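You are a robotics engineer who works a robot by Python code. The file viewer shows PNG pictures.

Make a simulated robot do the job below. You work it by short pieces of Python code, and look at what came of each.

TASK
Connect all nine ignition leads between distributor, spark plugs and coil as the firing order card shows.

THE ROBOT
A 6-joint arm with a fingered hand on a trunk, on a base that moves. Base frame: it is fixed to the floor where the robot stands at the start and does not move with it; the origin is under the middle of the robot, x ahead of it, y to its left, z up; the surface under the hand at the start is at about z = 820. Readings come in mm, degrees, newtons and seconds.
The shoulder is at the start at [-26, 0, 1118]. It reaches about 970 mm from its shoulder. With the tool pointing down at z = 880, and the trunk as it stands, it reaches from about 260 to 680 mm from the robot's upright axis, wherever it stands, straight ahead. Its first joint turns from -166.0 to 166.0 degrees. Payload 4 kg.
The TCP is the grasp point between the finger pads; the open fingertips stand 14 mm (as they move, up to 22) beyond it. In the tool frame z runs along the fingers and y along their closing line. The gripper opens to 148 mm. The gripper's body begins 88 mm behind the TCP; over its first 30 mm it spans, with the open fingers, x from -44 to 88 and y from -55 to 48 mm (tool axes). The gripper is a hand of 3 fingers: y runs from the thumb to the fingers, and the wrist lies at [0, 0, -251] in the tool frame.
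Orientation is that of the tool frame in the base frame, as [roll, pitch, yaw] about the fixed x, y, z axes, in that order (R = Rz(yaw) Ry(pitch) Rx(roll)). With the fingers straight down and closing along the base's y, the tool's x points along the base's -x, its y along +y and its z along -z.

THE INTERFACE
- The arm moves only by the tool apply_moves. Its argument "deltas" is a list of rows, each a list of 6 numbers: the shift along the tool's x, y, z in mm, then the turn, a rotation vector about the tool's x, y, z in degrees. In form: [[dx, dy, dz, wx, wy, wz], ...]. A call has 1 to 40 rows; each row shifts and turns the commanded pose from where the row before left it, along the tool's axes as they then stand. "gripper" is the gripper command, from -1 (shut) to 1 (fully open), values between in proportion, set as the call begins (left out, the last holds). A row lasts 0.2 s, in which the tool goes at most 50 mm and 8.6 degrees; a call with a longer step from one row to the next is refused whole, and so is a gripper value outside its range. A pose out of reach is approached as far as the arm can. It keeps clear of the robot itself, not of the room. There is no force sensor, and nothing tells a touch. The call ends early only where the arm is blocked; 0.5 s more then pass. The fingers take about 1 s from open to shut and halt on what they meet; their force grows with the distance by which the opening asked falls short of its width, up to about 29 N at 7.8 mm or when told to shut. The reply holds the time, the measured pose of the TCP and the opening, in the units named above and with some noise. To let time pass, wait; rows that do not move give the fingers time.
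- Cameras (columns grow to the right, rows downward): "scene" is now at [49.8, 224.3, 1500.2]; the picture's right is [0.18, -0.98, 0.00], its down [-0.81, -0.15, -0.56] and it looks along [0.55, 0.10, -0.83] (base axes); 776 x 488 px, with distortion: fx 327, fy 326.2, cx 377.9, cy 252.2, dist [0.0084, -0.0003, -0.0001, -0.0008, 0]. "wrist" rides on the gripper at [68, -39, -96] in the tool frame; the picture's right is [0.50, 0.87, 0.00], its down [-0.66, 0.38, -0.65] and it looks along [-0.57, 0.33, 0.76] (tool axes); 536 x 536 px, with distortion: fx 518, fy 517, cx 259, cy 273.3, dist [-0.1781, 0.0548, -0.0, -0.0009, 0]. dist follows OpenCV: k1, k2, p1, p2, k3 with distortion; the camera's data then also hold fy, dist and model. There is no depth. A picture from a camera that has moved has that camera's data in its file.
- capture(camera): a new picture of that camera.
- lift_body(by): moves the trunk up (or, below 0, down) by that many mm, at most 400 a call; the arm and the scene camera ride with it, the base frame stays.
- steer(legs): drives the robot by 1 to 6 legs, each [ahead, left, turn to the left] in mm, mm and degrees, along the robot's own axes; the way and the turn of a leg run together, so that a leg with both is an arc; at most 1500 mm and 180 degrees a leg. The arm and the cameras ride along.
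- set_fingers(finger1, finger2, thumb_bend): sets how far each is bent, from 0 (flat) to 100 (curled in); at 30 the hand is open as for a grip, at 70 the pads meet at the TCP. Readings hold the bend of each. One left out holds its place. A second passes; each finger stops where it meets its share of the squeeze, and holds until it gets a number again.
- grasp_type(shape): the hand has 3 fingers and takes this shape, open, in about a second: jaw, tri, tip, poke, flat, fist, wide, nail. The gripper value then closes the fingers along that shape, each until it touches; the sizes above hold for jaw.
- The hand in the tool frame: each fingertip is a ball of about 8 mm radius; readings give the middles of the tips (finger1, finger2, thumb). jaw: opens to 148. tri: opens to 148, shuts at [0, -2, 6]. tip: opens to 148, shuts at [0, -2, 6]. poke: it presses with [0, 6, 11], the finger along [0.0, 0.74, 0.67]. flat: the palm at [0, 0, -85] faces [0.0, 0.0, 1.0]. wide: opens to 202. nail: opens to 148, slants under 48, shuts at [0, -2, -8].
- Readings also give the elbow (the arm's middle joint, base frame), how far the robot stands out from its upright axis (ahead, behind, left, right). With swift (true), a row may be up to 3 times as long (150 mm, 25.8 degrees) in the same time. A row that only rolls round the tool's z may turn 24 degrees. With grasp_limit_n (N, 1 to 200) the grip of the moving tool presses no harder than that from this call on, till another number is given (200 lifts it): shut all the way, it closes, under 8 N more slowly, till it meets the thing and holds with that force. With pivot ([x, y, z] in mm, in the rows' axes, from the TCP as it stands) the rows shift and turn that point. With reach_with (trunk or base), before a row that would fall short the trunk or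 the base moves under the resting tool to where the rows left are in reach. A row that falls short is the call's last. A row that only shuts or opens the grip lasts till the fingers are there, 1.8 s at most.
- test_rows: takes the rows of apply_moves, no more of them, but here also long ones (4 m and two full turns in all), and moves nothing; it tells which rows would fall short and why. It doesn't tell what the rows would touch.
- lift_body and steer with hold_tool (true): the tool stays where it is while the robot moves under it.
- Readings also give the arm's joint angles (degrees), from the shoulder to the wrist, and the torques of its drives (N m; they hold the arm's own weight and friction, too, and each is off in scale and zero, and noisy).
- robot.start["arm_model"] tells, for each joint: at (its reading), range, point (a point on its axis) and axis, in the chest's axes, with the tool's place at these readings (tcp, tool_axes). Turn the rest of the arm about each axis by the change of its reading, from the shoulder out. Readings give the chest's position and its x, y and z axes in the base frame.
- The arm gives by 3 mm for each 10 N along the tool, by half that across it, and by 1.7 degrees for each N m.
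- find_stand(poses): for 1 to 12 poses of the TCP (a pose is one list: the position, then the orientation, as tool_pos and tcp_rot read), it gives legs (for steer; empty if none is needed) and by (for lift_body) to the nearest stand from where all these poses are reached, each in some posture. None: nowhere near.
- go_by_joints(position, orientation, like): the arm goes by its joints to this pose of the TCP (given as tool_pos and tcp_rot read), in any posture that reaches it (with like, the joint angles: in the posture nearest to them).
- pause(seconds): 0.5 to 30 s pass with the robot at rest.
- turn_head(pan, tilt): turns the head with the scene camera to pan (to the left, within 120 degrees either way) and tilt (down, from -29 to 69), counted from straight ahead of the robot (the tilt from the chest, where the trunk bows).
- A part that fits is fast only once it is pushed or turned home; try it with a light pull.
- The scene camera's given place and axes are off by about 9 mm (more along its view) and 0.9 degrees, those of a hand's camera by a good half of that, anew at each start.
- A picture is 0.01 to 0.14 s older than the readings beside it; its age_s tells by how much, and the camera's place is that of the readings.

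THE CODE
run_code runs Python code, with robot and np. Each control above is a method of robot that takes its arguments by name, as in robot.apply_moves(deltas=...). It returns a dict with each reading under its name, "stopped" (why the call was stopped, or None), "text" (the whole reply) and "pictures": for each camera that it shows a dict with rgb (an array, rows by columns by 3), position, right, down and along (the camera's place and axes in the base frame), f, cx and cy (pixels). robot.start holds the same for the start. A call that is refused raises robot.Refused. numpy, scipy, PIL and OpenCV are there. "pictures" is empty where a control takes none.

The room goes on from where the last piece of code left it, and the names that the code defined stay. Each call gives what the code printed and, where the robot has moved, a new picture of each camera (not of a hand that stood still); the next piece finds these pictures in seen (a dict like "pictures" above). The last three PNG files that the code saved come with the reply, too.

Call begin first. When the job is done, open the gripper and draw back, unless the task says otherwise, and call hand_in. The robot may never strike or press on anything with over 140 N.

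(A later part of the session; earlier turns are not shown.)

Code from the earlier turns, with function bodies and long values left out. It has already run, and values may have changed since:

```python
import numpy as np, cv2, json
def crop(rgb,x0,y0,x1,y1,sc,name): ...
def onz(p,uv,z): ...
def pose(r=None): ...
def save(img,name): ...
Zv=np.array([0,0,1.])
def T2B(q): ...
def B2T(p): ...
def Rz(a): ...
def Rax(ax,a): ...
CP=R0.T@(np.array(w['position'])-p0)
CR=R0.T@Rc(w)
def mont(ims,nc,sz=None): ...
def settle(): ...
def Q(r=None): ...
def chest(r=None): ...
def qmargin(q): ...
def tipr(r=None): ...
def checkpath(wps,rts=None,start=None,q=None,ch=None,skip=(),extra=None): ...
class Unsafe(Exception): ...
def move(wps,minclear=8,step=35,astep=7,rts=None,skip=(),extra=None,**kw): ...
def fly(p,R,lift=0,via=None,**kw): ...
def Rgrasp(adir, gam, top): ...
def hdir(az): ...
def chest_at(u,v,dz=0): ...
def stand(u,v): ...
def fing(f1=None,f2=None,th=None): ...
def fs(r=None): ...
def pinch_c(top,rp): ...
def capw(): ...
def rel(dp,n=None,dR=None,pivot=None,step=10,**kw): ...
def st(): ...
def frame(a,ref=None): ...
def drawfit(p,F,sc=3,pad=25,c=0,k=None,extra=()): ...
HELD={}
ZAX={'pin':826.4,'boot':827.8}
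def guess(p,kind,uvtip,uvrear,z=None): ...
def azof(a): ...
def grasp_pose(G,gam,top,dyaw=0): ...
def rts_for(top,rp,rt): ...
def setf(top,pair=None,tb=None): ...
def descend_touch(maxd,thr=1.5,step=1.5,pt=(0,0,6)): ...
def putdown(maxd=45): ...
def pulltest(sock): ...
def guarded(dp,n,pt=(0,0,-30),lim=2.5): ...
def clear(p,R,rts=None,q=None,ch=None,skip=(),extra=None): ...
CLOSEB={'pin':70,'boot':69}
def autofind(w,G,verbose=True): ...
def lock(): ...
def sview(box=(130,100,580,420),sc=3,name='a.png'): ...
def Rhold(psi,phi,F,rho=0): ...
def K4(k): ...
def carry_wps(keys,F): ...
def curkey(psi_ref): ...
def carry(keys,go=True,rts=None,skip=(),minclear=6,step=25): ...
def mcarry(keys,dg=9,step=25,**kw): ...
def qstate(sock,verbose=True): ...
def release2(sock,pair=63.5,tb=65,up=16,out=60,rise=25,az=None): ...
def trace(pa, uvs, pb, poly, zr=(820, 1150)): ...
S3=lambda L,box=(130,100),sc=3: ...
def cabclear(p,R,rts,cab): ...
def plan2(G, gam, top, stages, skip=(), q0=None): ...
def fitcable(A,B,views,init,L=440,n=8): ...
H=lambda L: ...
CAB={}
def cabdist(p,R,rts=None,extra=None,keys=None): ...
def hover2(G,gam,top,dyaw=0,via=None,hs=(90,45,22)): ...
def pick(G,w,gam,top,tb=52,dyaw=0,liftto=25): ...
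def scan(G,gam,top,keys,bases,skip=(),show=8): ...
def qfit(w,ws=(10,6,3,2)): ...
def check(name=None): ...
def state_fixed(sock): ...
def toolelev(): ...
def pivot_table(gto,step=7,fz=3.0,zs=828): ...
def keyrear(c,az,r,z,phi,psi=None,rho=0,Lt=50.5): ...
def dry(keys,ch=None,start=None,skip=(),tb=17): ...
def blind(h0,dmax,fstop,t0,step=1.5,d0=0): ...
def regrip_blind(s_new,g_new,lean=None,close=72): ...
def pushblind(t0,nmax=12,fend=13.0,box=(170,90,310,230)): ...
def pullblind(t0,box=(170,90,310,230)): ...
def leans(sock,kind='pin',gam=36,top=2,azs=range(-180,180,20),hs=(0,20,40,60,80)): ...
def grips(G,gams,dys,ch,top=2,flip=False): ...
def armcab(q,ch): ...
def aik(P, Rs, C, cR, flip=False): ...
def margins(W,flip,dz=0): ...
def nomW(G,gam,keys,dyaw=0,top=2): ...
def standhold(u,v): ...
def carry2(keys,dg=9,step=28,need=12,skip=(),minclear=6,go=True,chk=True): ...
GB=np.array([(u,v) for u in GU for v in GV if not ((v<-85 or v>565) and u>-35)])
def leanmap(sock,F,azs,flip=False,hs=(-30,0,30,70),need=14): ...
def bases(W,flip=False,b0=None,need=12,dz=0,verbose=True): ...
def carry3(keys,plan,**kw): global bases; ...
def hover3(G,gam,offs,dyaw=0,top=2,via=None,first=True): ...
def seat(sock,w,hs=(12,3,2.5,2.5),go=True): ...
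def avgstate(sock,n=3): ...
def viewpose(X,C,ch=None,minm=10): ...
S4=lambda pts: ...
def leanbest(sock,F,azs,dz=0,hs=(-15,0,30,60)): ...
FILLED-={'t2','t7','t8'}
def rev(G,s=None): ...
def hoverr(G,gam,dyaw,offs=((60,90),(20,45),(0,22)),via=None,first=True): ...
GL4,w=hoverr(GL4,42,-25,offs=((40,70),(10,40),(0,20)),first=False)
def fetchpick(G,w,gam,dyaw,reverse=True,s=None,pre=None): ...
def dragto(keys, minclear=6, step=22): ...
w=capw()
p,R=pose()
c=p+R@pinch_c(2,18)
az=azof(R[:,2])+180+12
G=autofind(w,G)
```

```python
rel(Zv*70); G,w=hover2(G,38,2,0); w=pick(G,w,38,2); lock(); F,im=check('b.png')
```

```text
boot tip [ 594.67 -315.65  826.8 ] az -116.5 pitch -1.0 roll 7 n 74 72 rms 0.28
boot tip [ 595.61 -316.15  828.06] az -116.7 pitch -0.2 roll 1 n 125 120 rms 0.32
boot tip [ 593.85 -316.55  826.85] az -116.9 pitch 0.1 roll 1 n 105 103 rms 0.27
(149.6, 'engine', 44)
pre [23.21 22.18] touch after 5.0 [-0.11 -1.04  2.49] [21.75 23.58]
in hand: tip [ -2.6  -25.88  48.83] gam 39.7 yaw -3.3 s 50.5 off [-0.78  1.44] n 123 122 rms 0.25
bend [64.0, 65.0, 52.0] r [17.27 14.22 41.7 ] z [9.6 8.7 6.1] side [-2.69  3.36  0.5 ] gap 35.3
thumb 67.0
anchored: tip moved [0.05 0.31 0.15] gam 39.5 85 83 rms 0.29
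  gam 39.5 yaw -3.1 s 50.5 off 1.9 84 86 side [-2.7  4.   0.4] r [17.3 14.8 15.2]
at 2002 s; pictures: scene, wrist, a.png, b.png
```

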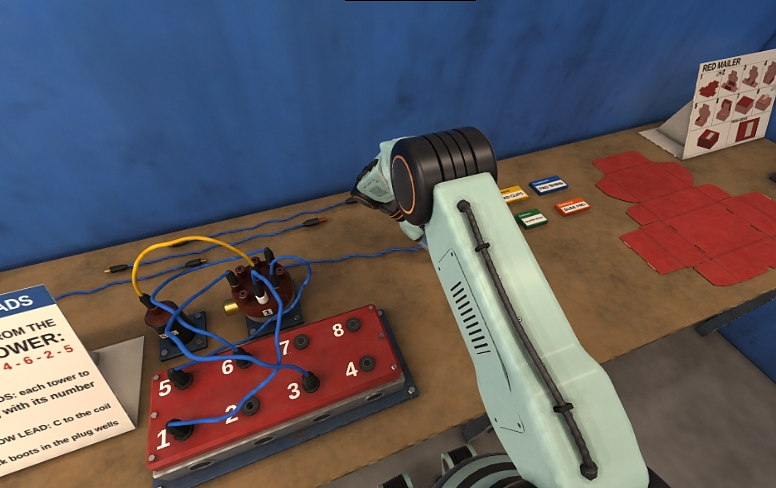

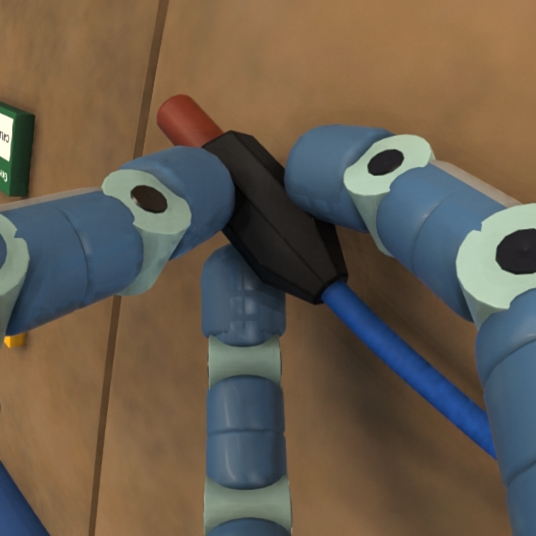

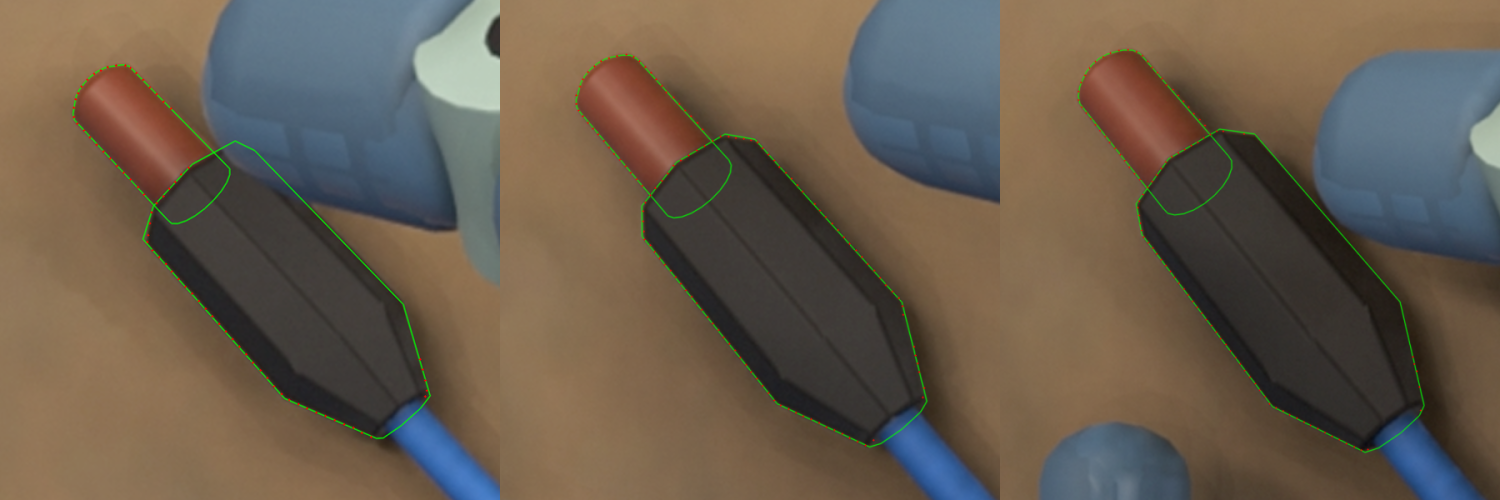

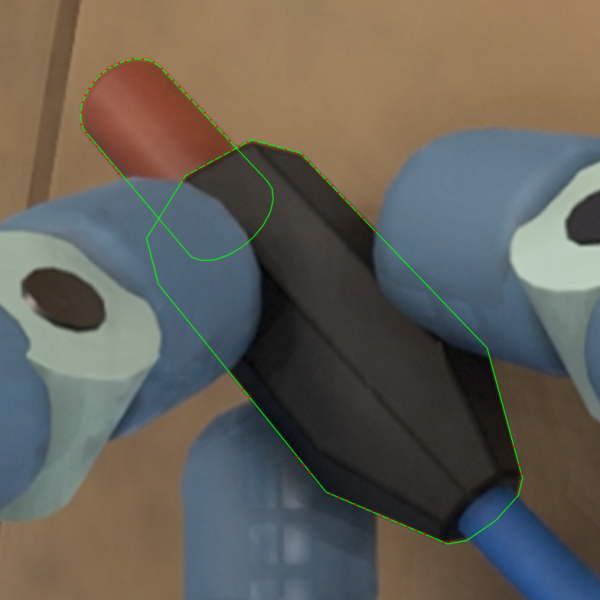

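```python
keys=[((550,-410,990),-113,4),((480,-470,1150),-112,10)]
ok=carry2(keys,dg=7); s_=sview((160,60,736,460),2.2)
```

```text
wp 0-18 base [120. -80.] margin 38 tool from [ 616. -273.  866.] q [  2.  56.  73. -47.  77. -40.] -> [ 25.  14.  90. -39.  72. -74.]
  gam 40.8 yaw -3.0 s 50.5 off 1.9 96 96 side [-2.7  4.   0.4] r [17.3 14.8 15.2]
  gam 42.0 yaw -2.6 s 49.8 off 1.7 92 94 side [-2.   3.4 -0.2] r [17.5 14.8 13.6]
at 2007 s; pictures: scene, wrist, b.png, a.png
```

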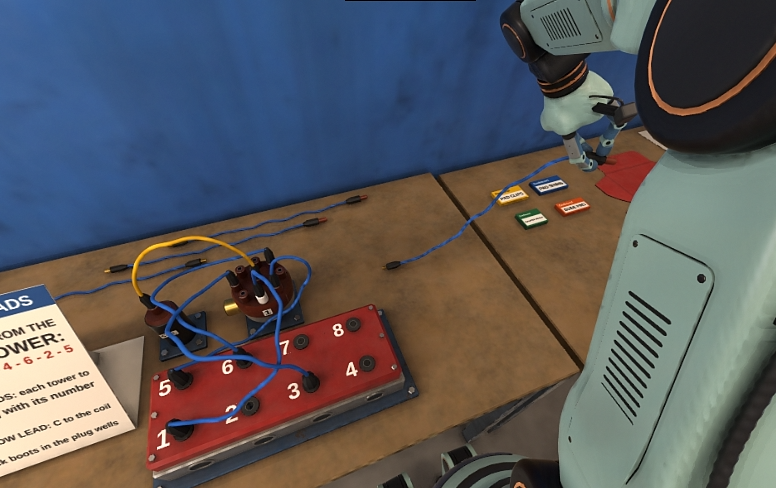

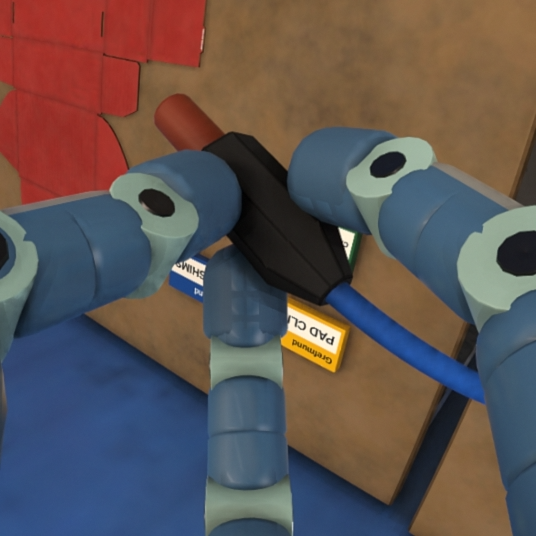

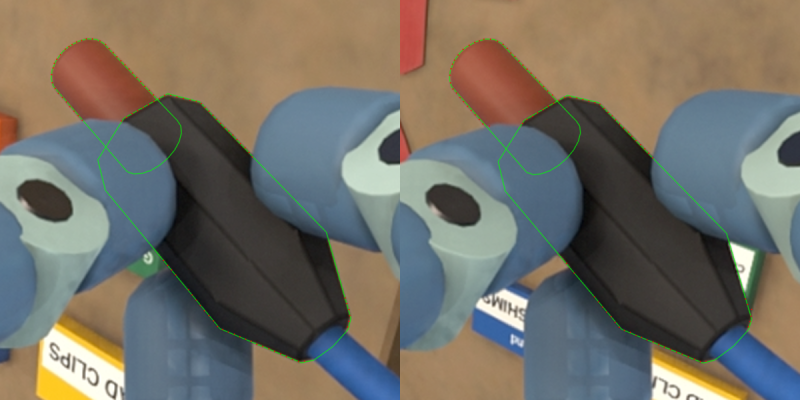

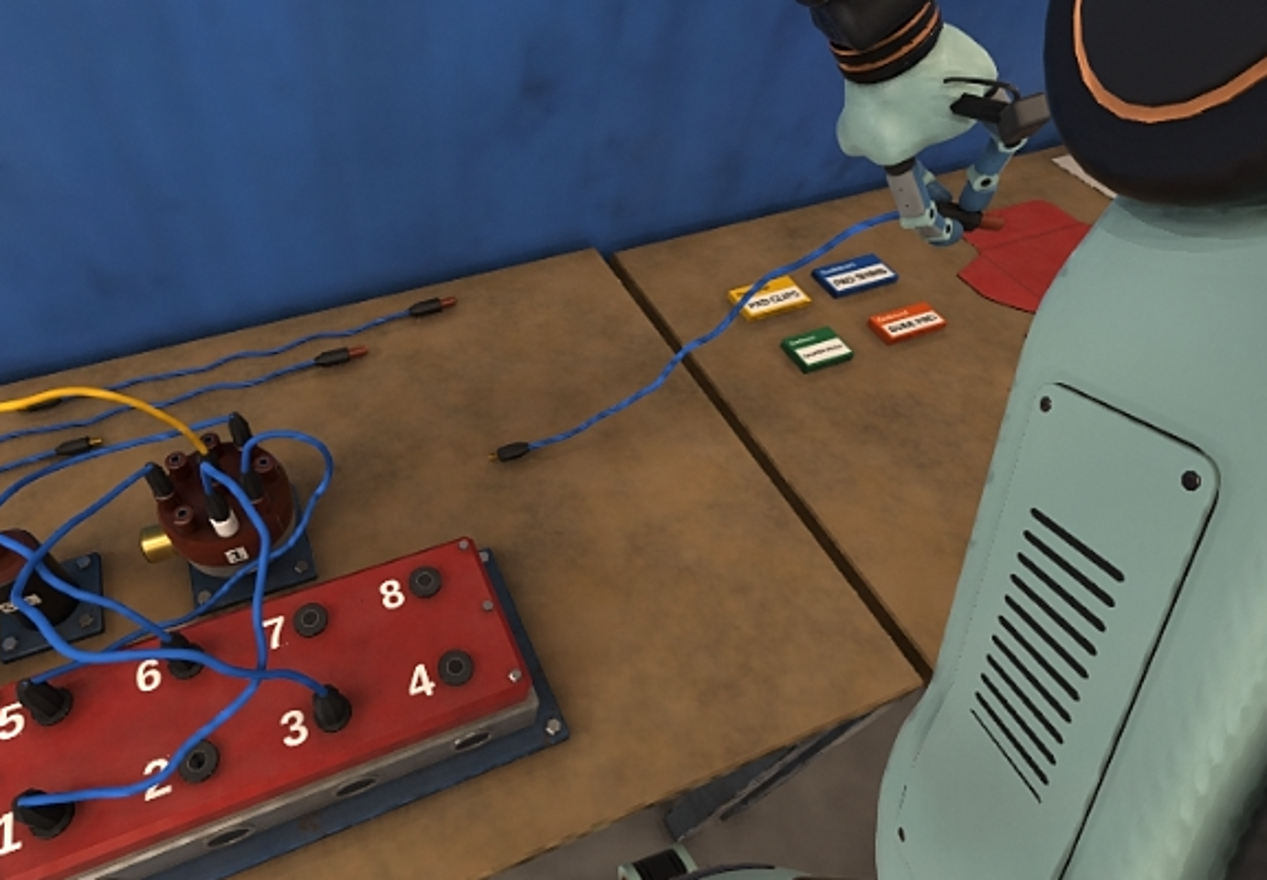

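```python
crop(s_['rgb'],365,235,445,285,12,'a.png'); pt=B2T(onz(s_,(381.5,268.3),ZAX['pin'])); pr=B2T(onz(s_,(401,263.5),ZAX['pin'])); print(pt,pr)
leanmap('w7',HELD['F'],(220,240,260,280))
```

```text
[624.21 -93.82 826.4 ] [ 620.68 -146.07  826.4 ]
lean 220
   u 120.0 [280, 320, 360, 400, 440, 480, 520, 560]
   u 40.0 [160, 200, 240, 280, 320, 360, 400, 440, 480, 520, 560]
   u -40.0 [-520, -40, 0, 40, 80, 120, 160, 200, 240, 280, 320, 360, 400, 440, 480, 520, 560]
   u -120.0 [-480, -40, 0, 40, 80, 120, 160, 200, 240, 280, 320, 360, 400, 440, 480, 520]
   u -200.0 [-400, -40, 0, 40, 80, 120, 160, 200, 240, 280, 320, 360, 400, 440]
lean 240
   u 120.0 [160, 200, 240, 280, 320, 360, 400, 440, 480, 520, 560]
   u 40.0 [-80, -40, 0, 40, 80, 120, 160, 200, 240, 280, 320, 360, 400, 440, 480, 520, 560]
   u -40.0 [-200, -160, -120, -80, -40, 0, 40, 80, 120, 160, 200, 240, 280, 320, 360, 400, 440, 480]
   u -120.0 [-480, -440, -400, -280, -240, -200, -160, -120, -80, -40, 0, 40, 80, 120, 160, 200, 240, 280, 320, 360, 400, 440]
   u -200.0 [-360, -320, -280, -240, -200, -160, -120, -80, -40, 0, 40, 80, 120, 160, 200, 240, 280, 320]
lean 260
   u 120.0 [-80, -40, 0, 40, 80, 120, 160, 200, 240, 280, 320, 360, 400, 440, 480]
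   u 40.0 [-80, -40, 0, 40, 80, 120, 160, 200, 240, 280, 320, 360, 400, 440]
   u -40.0 [-520, -480, -440, -400, -360, -320, -280, -240, -200, -160, -120, -80, -40, 0, 40, 80, 120, 160, 200, 240, 280, 320, 360, 400]
   u -120.0 [-440, -400, -360, -320, -280, -240, -200, -160, -120, -80, -40, 0, 40, 80, 120, 160, 200, 240, 280, 320]
   u -200.0 [-280, -240, -200, -160, -120, -80, -40, 0, 40, 80, 120, 160]
lean 280
   u 120.0 [-80, -40, 0, 40, 80, 120, 160, 200, 240, 280, 320, 360, 400]
   u 40.0 [-80, -40, 0, 40, 80, 120, 160, 200, 240, 280, 320, 360]
   u -40.0 [-440, -400, -360, -320, -280, -240, -200, -160, -120, -80, -40, 0, 40, 80, 120, 160, 200, 240, 280]
   u -120.0 [-320, -280, -240, -200, -160, -120, -80, -40, 0, 40, 80, 120, 160, 200]
at 2007 s; pictures: a.png
```

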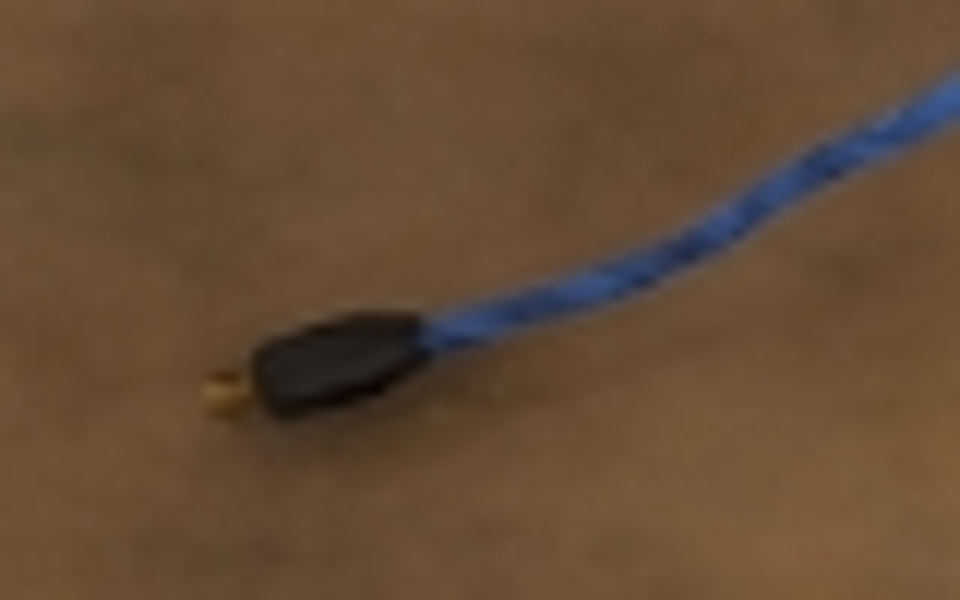

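```python
ks=[((430,-310,1150),-138,20,10),((400,-160,1135),-170,38,40),((412,-20,1080),-205,55,70),((445,75,985),-227,80,93),((456,131,948),-233,90,101),((456,131,894),-233,90,101)]
o=carry2(ks,go=False); dry(ks[:-1],ch=chest_at(0,20))
```

```text
wp 0-24 base [120. -80.] margin 14 tool from [ 498. -423. 1170.] q [ 25.  14.  90. -39.  71. -73.] -> [ 26.   6.  99.  20.  96. -62.]
wp 23-53 base [ 40. -80.] margin 14 tool from [ 437. -144. 1168.] q [ 22.  17.  83.  21. 100. -56.] -> [ -13.   15.  138.  127.   27. -155.]
[ 430 -310 1150] (-138, 20, 10) True 3.2 (261.7, 'head', -1) 50.9 [ 24.  42.  36. -21. 112. -73.] {}
[ 400 -160 1135] (-170, 38, 40) False -7.3 (233.8, 'head', -1) 3.6 [ 29.  33.  54.  14. 114. -61.] {}
[ 412  -20 1080] (-205, 55, 70) True 2.4 (156.6, 'head', -1) 3.3 [ 29.  16.  96.  42.  85. -71.] {}
[445  75 985] (-227, 80, 93) True 22.7 (65.4, 'engine', 43) 3.7 [  17.    9.  124.   68.   48. -107.] {}
[456 131 948] (-233, 90, 101) True 16.4 (23.6, 'w7', 43) 2.9 [   4.   10.  131.   86.   33. -125.] {1: (-6, 4)}
at 2007 s; pictures: none, as the robot has not moved
```

```python
def wps(keys):
    F=HELD['F']; k0=curkey(keys[0][1]); W=[pose()]; ends=[]
    for k in keys: W+=carry_wps([k0,k],F); ends.append(len(W)-1); k0=k
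    return W,ends
W,ends=wps(ks); m,q=margins(W,False); print(ends)
for b in ((120,-80),(120,0),(80,0),(40,40),(-40,40)):
    j=int(np.argmin(np.linalg.norm(GB-b,axis=1))); print(b,m[j].round(0).astype(int)[::2])
```

```text
[8, 21, 34, 45, 49, 52]
(120, -80) [44 36 30 24 21 18 15 14 14 14 15 17 20 23 27 30 35 34 26 19 12  6  1 -2 -4 -5 -6]
(120, 0) [47 39 32 26 22 18 15 13 12 11 12 13 15 18 21 25 28 32 35 27 19 12  6  0 -5 -8 -9]
(80, 0) [43 34 27 22 18 13 10  9  8  8  9 11 14 17 20 24 28 32 38 36 28 21 15  9  5  2  1]
(40, 40) [37 28 21 15 11  6  3  1  0  1  3  5  8 12 16 20 25 29 35 41 43 35 29 22 17 14 13]
(-40, 40) [-27 -35 -40 -40 -35 -42 -43 -40 -33 -21 -19  -7  -1   5  11  16  22  27  34  41  48  54  48  40  33  28  28]
at 2007 s; pictures: none, as the robot has not moved
```

```python
ok=carry3(ks[:-2],[(0,35,(120.,-80.)),(34,46,(-30.,30.))],dg=8); s_=sview((100,100,600,460),2.4); print(ok,Q().round(0))
```

```text
gam 42.0 yaw -1.7 s 49.7 off 1.7 82 89 side [-2.   3.4 -0.2] r [17.5 14.8 13.6]
  gam 42.0 yaw -1.4 s 49.7 off 1.8 93 95 side [-2.   3.4 -0.2] r [17.5 14.8 13.6]
   base [-34.  32.] tool moved [-3.7 -1.3  1. ] None
  gam 42.1 yaw 1.0 s 50.3 off 1.9 78 93 side [-1.   3.4 -0.2] r [17.9 14.8 13.6]
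  gam 41.0 yaw 1.3 s 50.2 off 1.8 89 95 side [-1.   3.4 -0.2] r [17.9 14.8 13.6]
True [  17.   14.  117.   66.   49. -104.]
at 2022 s; pictures: scene, wrist, b.png, a.png
```

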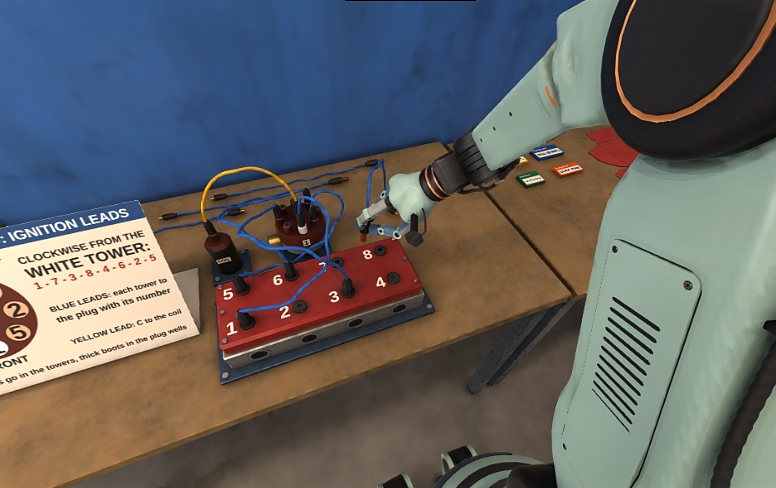

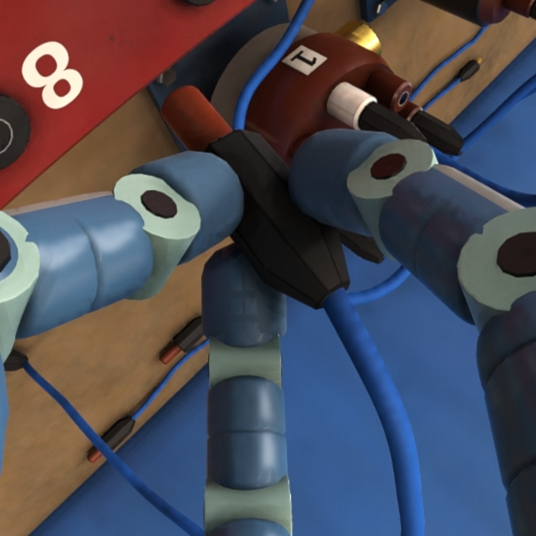

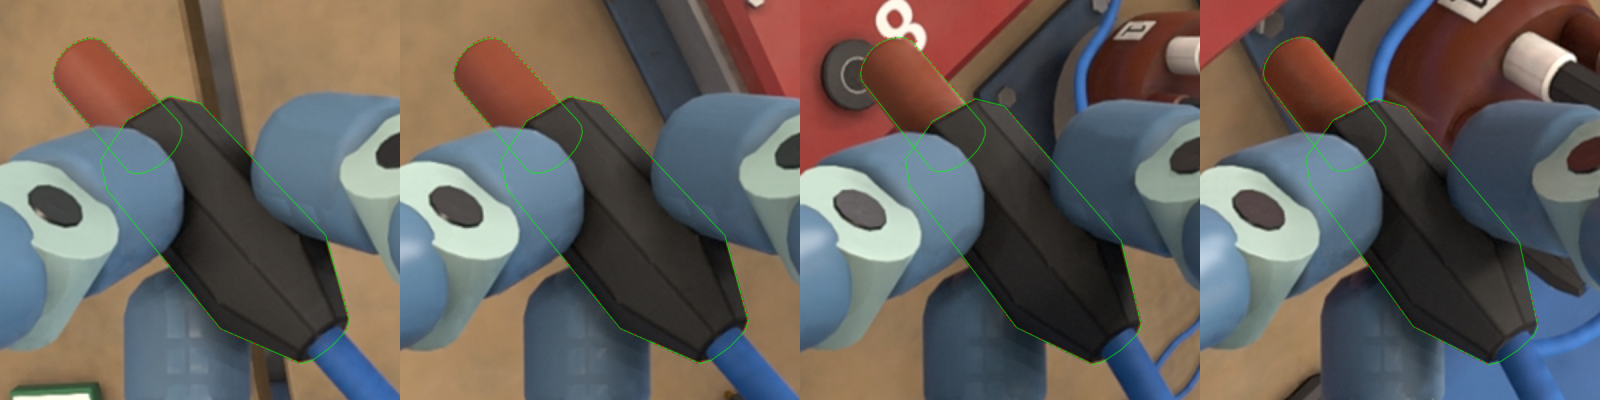

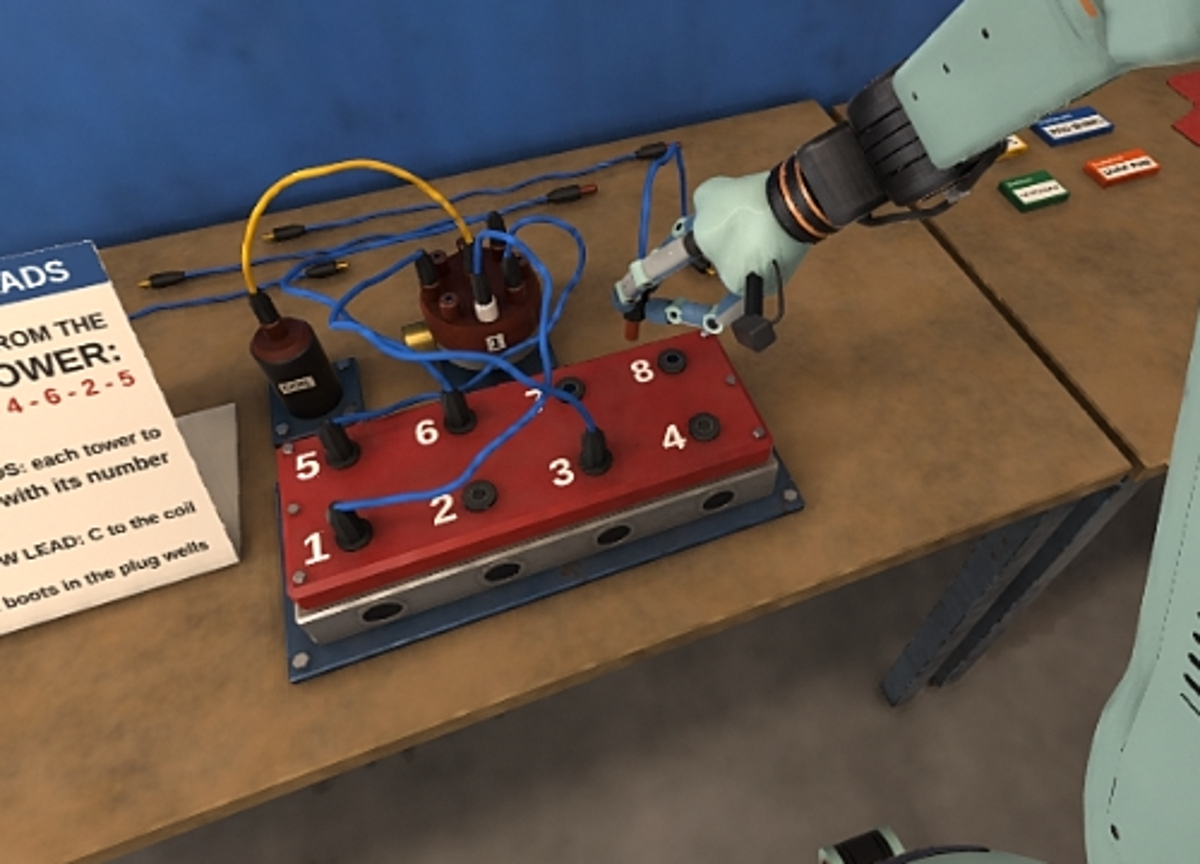

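```python
ok=carry2([((453,105,955),-232,88,100),((456,131,944),-233,90,101)],dg=8); w=qstate('w7'); w=seat('w7',w,hs=(8,3,2.5,2.5))
```

```text
wp 0-7 base [-40.  40.] margin 27 tool from [ 445.   59. 1036.] q [  17.   15.  116.   65.   50. -103.] -> [   6.   15.  122.   79.   33. -124.]
  gam 41.5 yaw 2.0 s 50.1 off 1.9 70 89 side [-1.   3.4 -0.2] r [17.9 14.8 13.6]
  gam 40.7 yaw 1.6 s 49.4 off 0.9 62 83 side [-1.   3.4 -0.2] r [17.9 14.8 13.6]
g 40.5 yaw 1.4 s 49.2 off 0.6 64 81 e [-2.29 -2.45 21.12] tilt [0.11 0.28] rings 1 cpu 1.2 0.1
g 40.9 yaw 1.5 s 49.4 off 0.9 59 74 e [0.68 0.57 7.45] tilt [-0.07  0.23] rings 1 cpu 1.0 0.1
g 40.8 yaw 1.3 s 49.3 off 0.9 59 74 e [0.39 0.49 3.67] tilt [-0.02  0.1 ] rings 1 cpu 1.2 0.1
HOME
0.3:0.4N(0.3) 0.8:0.2N(0.1) 2.7:-0.2N(0.3) 5.3:0.2N(0.7) 10.2:2.2N(0.9) 10.9:4.3N(1.3) 13.8:4.2N(1.5) 16.4:4.1N(1.7) 17.5:6.4N(1.6) 19.1:7.8N(2.1) 19.4:9.9N(1.6) 19.5:10.9N(1.7) 22.7:8.0N(1.7) 23.1:7.7N(2.0) 26.5:9.1N(2.3) 25.7:10.8N(2.0) 24.8:12.5N(1.9)
F [ 1.86 -0.37 12.5 ] e [  0.38   0.11 -24.79] g 41.3 s 47.0 43 45 rings 0
bend [62.0, 65.0, 67.0] r [19.53 16.49 13.2 ] z [9.6 9.6 6. ] side [1.43 0.63 0.  ] gap 15.1
at 2046 s; pictures: scene, wrist, a.png, b.png
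```

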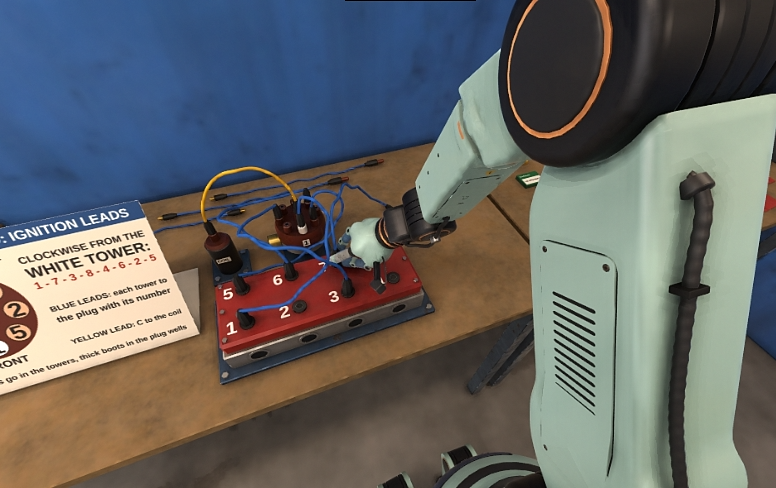

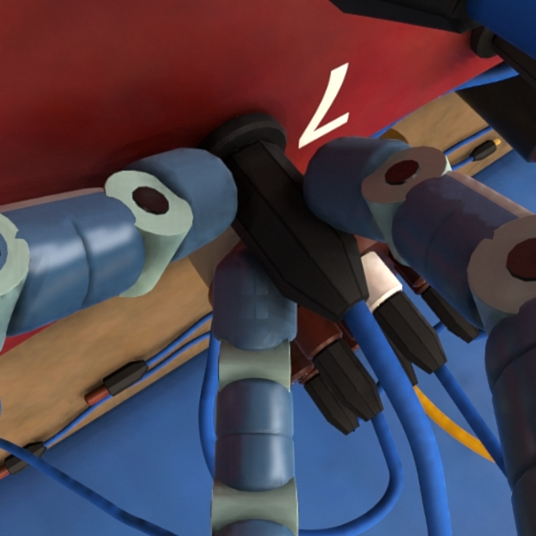

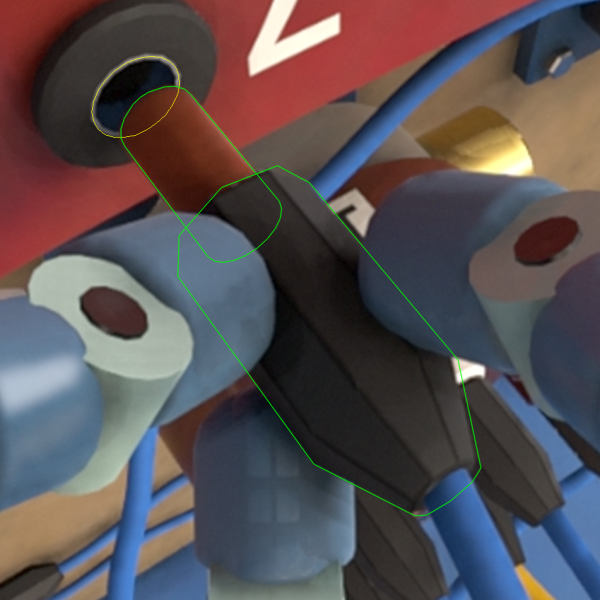

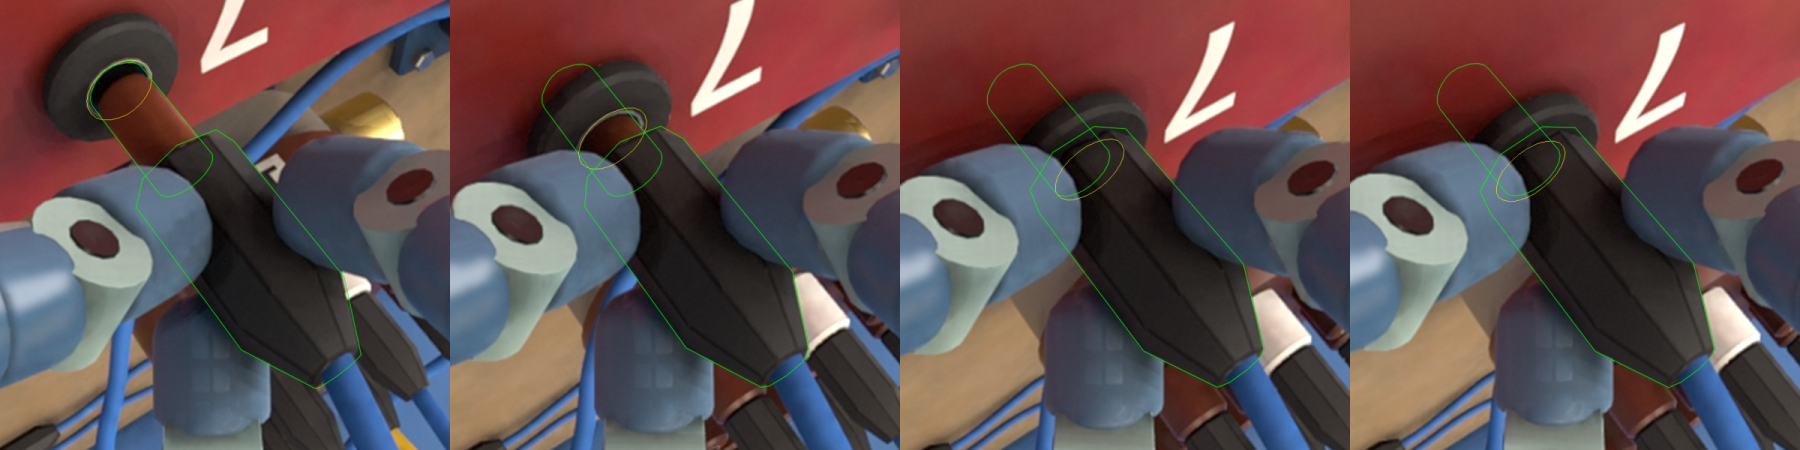

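```python
ok=pulltest('w7')
if ok:
    rel([0,0,1.2]); fing(60,60,65); settle(); FILLED.add('w7'); HELD.pop('F',None); p,R=pose()
    a=guarded(Zv*14,2,lim=4)
    if a: fing(60,60,61); a=guarded(-R[:,2]*70+T2B([8,-12,0]),5,lim=5)
    if a: rel(-R[:,2]*70+T2B([0,-30,20])); s_=sview((150,110,500,370),3.2)
    print(a,B2T(pose()[0]))
```

```text
pull 25.4:7.4N 25.3:1.4N 25.2:-0.8N 24.4:-3.6N holds | now 24.9:4.9N
True [ 395.4    12.58 1088.3 ]
at 2065 s; pictures: scene, wrist, a.png
```

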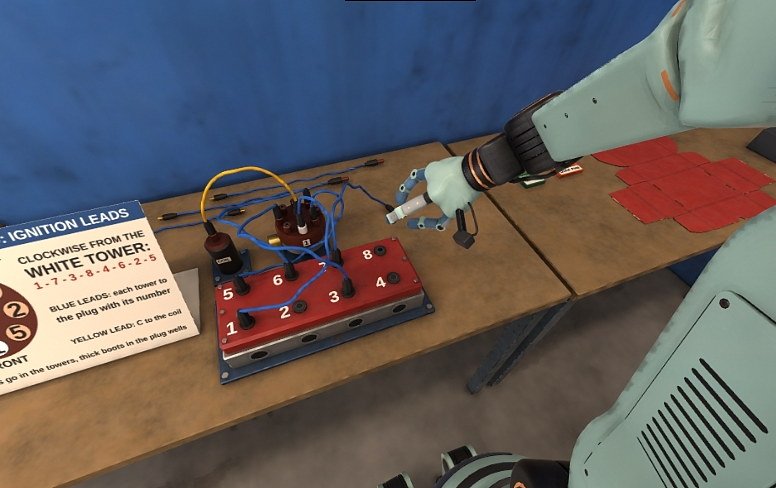

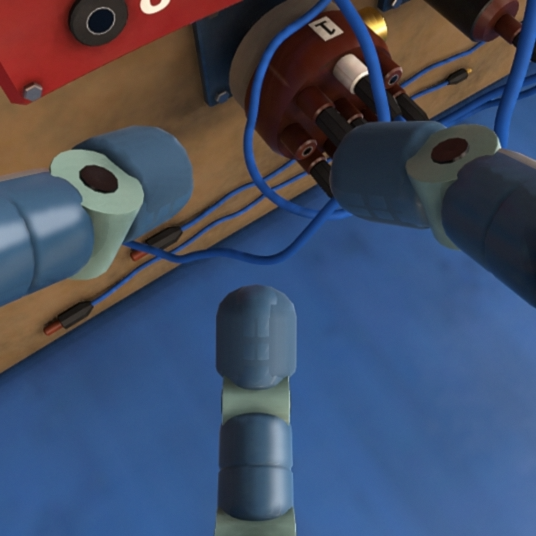

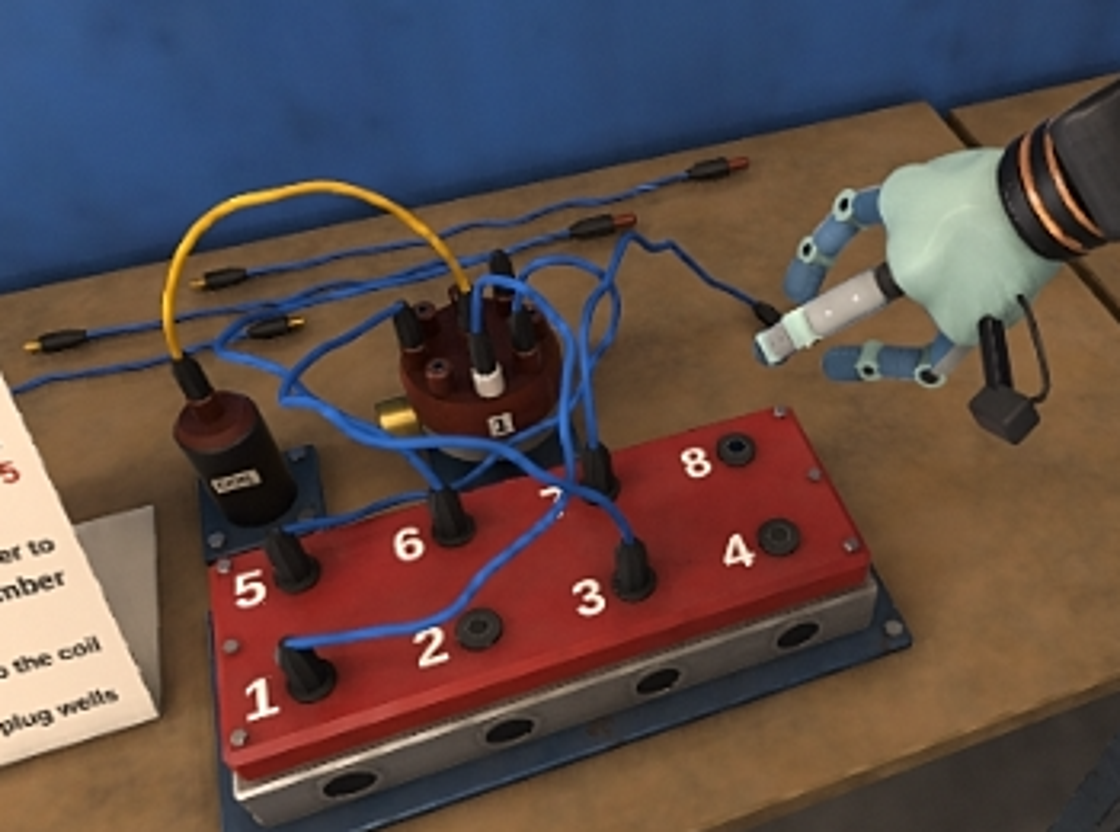

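```python
o=viewpose((590,-40,900),(400,-260,1130)) ; print(len(o))
def viewpose(X,C,ch=None,minm=10,zmin=1000):
    X=T2B(X);C=T2B(C); d=(X-C)/np.linalg.norm(X-C); ax=np.cross(CR[:,2],d); R0=Rax(ax,np.degrees(np.arctan2(np.linalg.norm(ax),CR[:,2]@d))); out=[]; ch=ch or chest()
    for r in range(0,360,15):
        R=Rax(d,r)@R0; p=C-R@CP; q,rm,hd=aik(p[None],R[None],ch[0][None],ch[1]); q=q[0,0]
        if rm[0,0]>10 and hd[0,0]>20 and qmargin(q)>minm and q[4]>15 and (p[2]>zmin): out.append((np.abs(q-Q()).max(),p,R,q))
    return sorted(out,key=lambda x:x[0])
o=viewpose((600,-40,900),(390,-270,1110)); print([(round(x[0]),B2T(x[1]).round(0)) for x in o[:4]])
fly(o[0][1],o[0][2],step=30); fing(30,30,30); settle(); wA=capw(); sA=sview((230,130,480,330),4.5)
```

```text
0
[(39, array([ 456., -195., 1038.])), (45, array([ 457., -196., 1038.])), (49, array([ 456., -195., 1038.])), (59, array([ 456., -194., 1039.]))]
at 2069 s; pictures: scene, wrist, a.png
```

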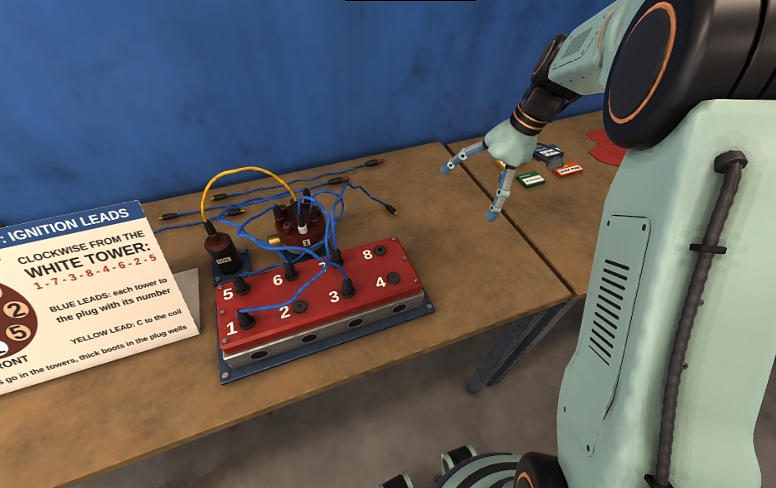

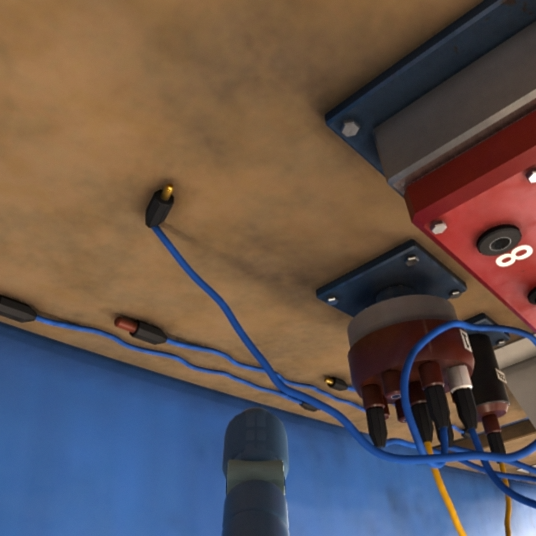

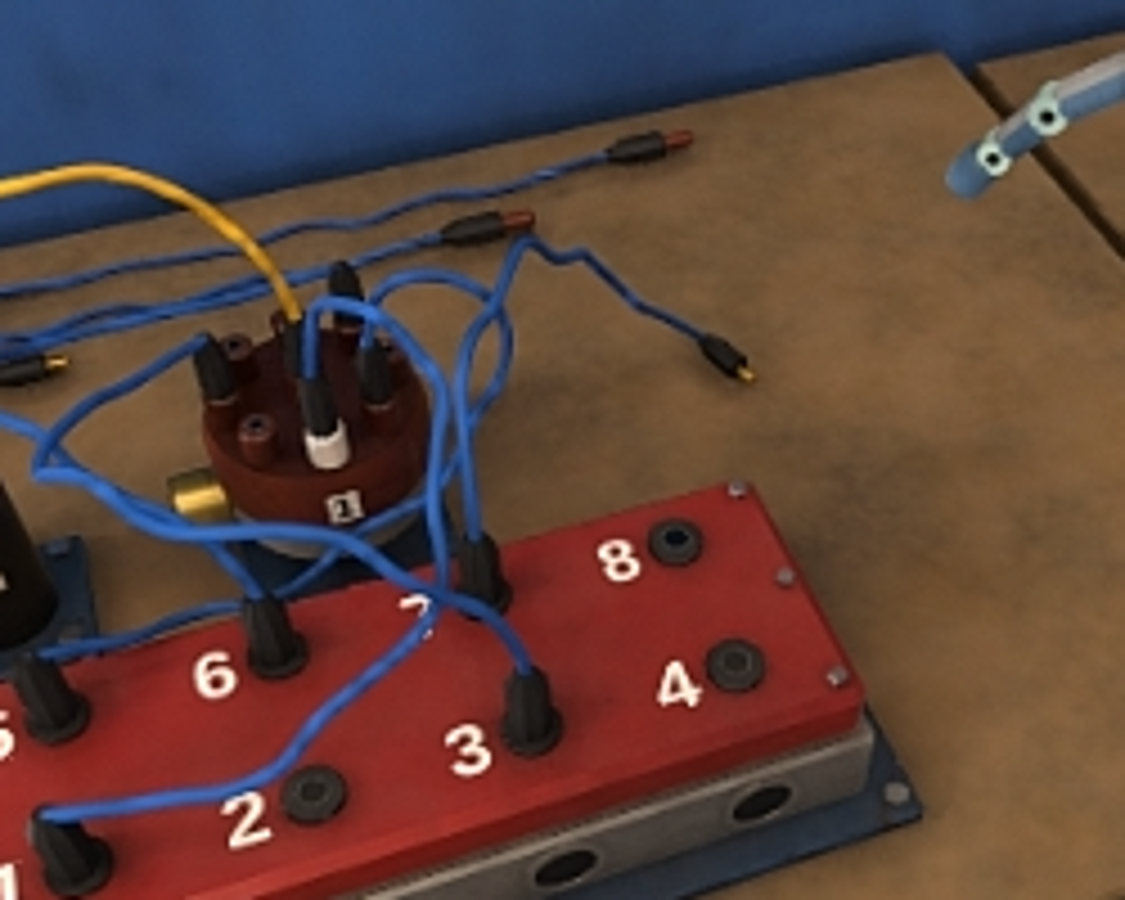

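```python
G=guess(wA,'pin',(170,186),(152,226)); print(B2T(G['tip']),azof(G['a']),G['L']); G=autofind(wA,G); save(drawfit(wA,G,k=0),'b.png')
rear=B2T(G['tip']-G['a']*50.5)
sp=[(230+x/4.5,130+y/4.5) for x,y in [(472,500),(466,440),(463,380),(475,335),(498,298),(515,255),(530,240),(555,257),(580,257),(610,280),(645,308),(690,332)]]
wp=[(170,248),(195,277),(222,303),(245,338),(275,380),(305,398),(340,418),(365,445),(400,460),(450,458),(500,457),(530,450)]
CAB[7]=fitcable((456,131,968),rear,[(sA,sp),(wA,wp)],[(480,115,1030),(550,70,1030),(600,0,930)])
grips(rev(G,27),(42,55),(0,-15,15),chest())
```

```text
[636.07 -94.95 826.4 ] -159.416569875702 51.28025880053146
pin tip [637.33 -95.12 827.36] az -160.5 pitch 4.2 roll 4 n 29 26 rms 0.47
px rms 0.9 len 453
[(456, 131, 968), (467, 127, 1004), (494, 117, 1029), (526, 98, 1034), (560, 76, 1027), (591, 58, 1016), (611, 40, 986), (635, 17, 960), (650, -3, 929), (658, -24, 892), (671, -50, 860), (683, -75, 828)]
0 42 [ 18.  53.  84. 102.  29.  51.] (67.6, 'plate', 28) {7: (16, 16)} arm (164, '7')
0 55 [15. 53. 75. 58. 25. 96.] (78.6, 'plate', 12) {7: (15, 16)} arm (138, '7')
-15 42 [ 14.  51.  90. 135.  21.  32.] (54.6, 'engine', 38) {7: (16, 8)} arm (133, '7')
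-15 55 [ 12.  51.  80.  56.  13. 111.] (77.3, 'engine', 36) {7: (16, 8)} arm (110, '7')
15 42 [21. 57. 74. 81. 41. 60.] (69.1, 'plate', 12) {7: (10, 16)} arm (185, '7')
15 55 [18. 57. 67. 53. 38. 88.] (75.4, 'plate', 12) {7: (9, 16)} arm (159, '7')
at 2069 s; pictures: b.png
```

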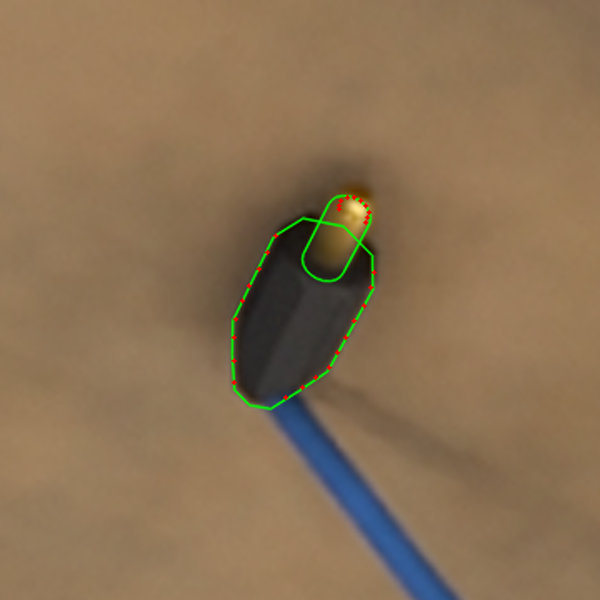

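```python
stand(80,-40)
Rp=Rgrasp((hdir(50),-Zv),46,2); cpush=pinch_c(2,10.5); rts=rts_for(2,10.5,15)
def ppose(P,ang,r=35,z=829): return T2B([P[0]+r*np.cos(np.radians(ang)),P[1]+r*np.sin(np.radians(ang)),z])-Rp@cpush
P=B2T(G['tip']-G['a']*50.5); print(P)
for ang in range(145,390,30): print(ang,cabdist(ppose(P,ang),Rp,rts)[7],clear(ppose(P,ang),Rp,rts,skip=('table',)))
setf(2,58,58); fly(ppose(P,150,45,900)-hdir(50)*50,Rp,step=30); settle(); w=capw(); G=autofind(w,G); save(drawfit(w,G,k=0),'a.png')
```

```text
base (array([ 78.  , -36.93]), 0.0) None
[684.8  -78.31 823.63]
145 (-6, 18) (65.3, 'plate', 12)
175 (6, 17) (64.2, 'plate', 12)
205 (12, 16) (75.3, 'plate', 12)
235 (15, 16) (92.6, 'plate', 12)
265 (19, 8) (109.8, 'plate', 12)
295 (16, 8) (123.3, 'plate', 12)
325 (9, 9) (130.8, 'plate', 12)
355 (-1, 10) (131.4, 'plate', 12)
385 (-5, 11) (125.0, 'plate', 12)
pin tip [634.86 -92.45 827.14] az -161.0 pitch 1.1 roll 1 n 50 49 rms 0.35
at 2083 s; pictures: scene, wrist, a.png
```

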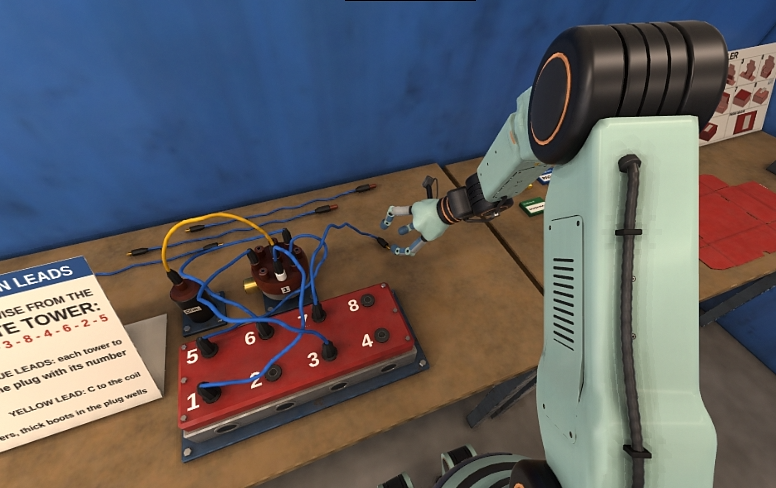

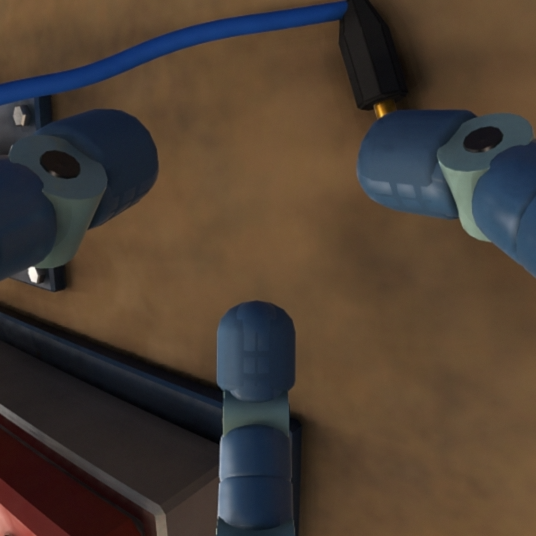

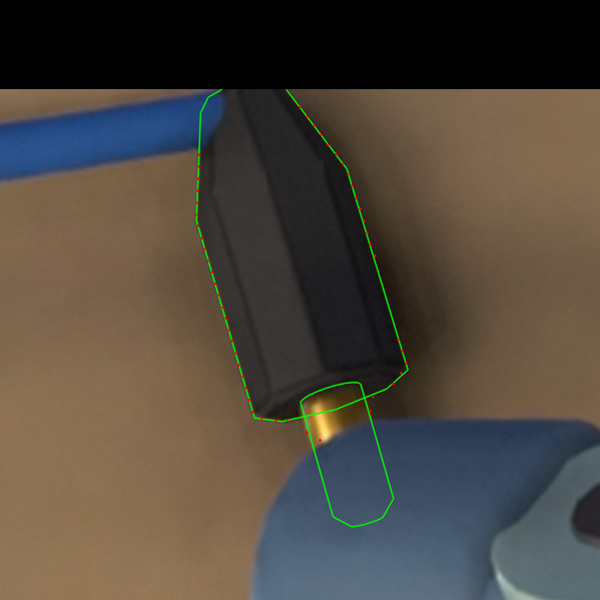

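```python
P=B2T(G['tip']-G['a']*50.5); fing(68.5,68.5,64); settle(); fs()
move([(ppose(P,158,48,850)-hdir(50)*15,Rp),(ppose(P,158,48,834),Rp)],minclear=1,skip=('table',),step=12); settle()
dd,Fo,t0=descend_touch(12,thr=1.7,step=1.0); print(dd,Fo); rel(Zv*(2.0+Fo[2]/2.5)); settle(); zp=B2T(pose()[0]+Rp@cpush)[2]; print(zp)
ims=[]
for angs in ((170,182,194,206,218),(230,242,254,266)):
    move([(ppose(P,a,41,zp),Rp) for a in angs],minclear=-5,skip=('table',),step=6); settle(); ims.append(capw()['rgb'])
save(mont(ims,2,(536,536)),'a.png'); s_=sview((330,180,480,280),6,'b.png')
```

```text
bend [68.0, 68.0, 64.0] r [11.37 12.14 19.1 ] z [6.  6.4 5.4] side [-0.1   0.77  0.  ] gap 12.9
2.0 [-0.71 -0.86  2.27]
834.3370047530583
at 2096 s; pictures: scene, wrist, a.png, b.png
```

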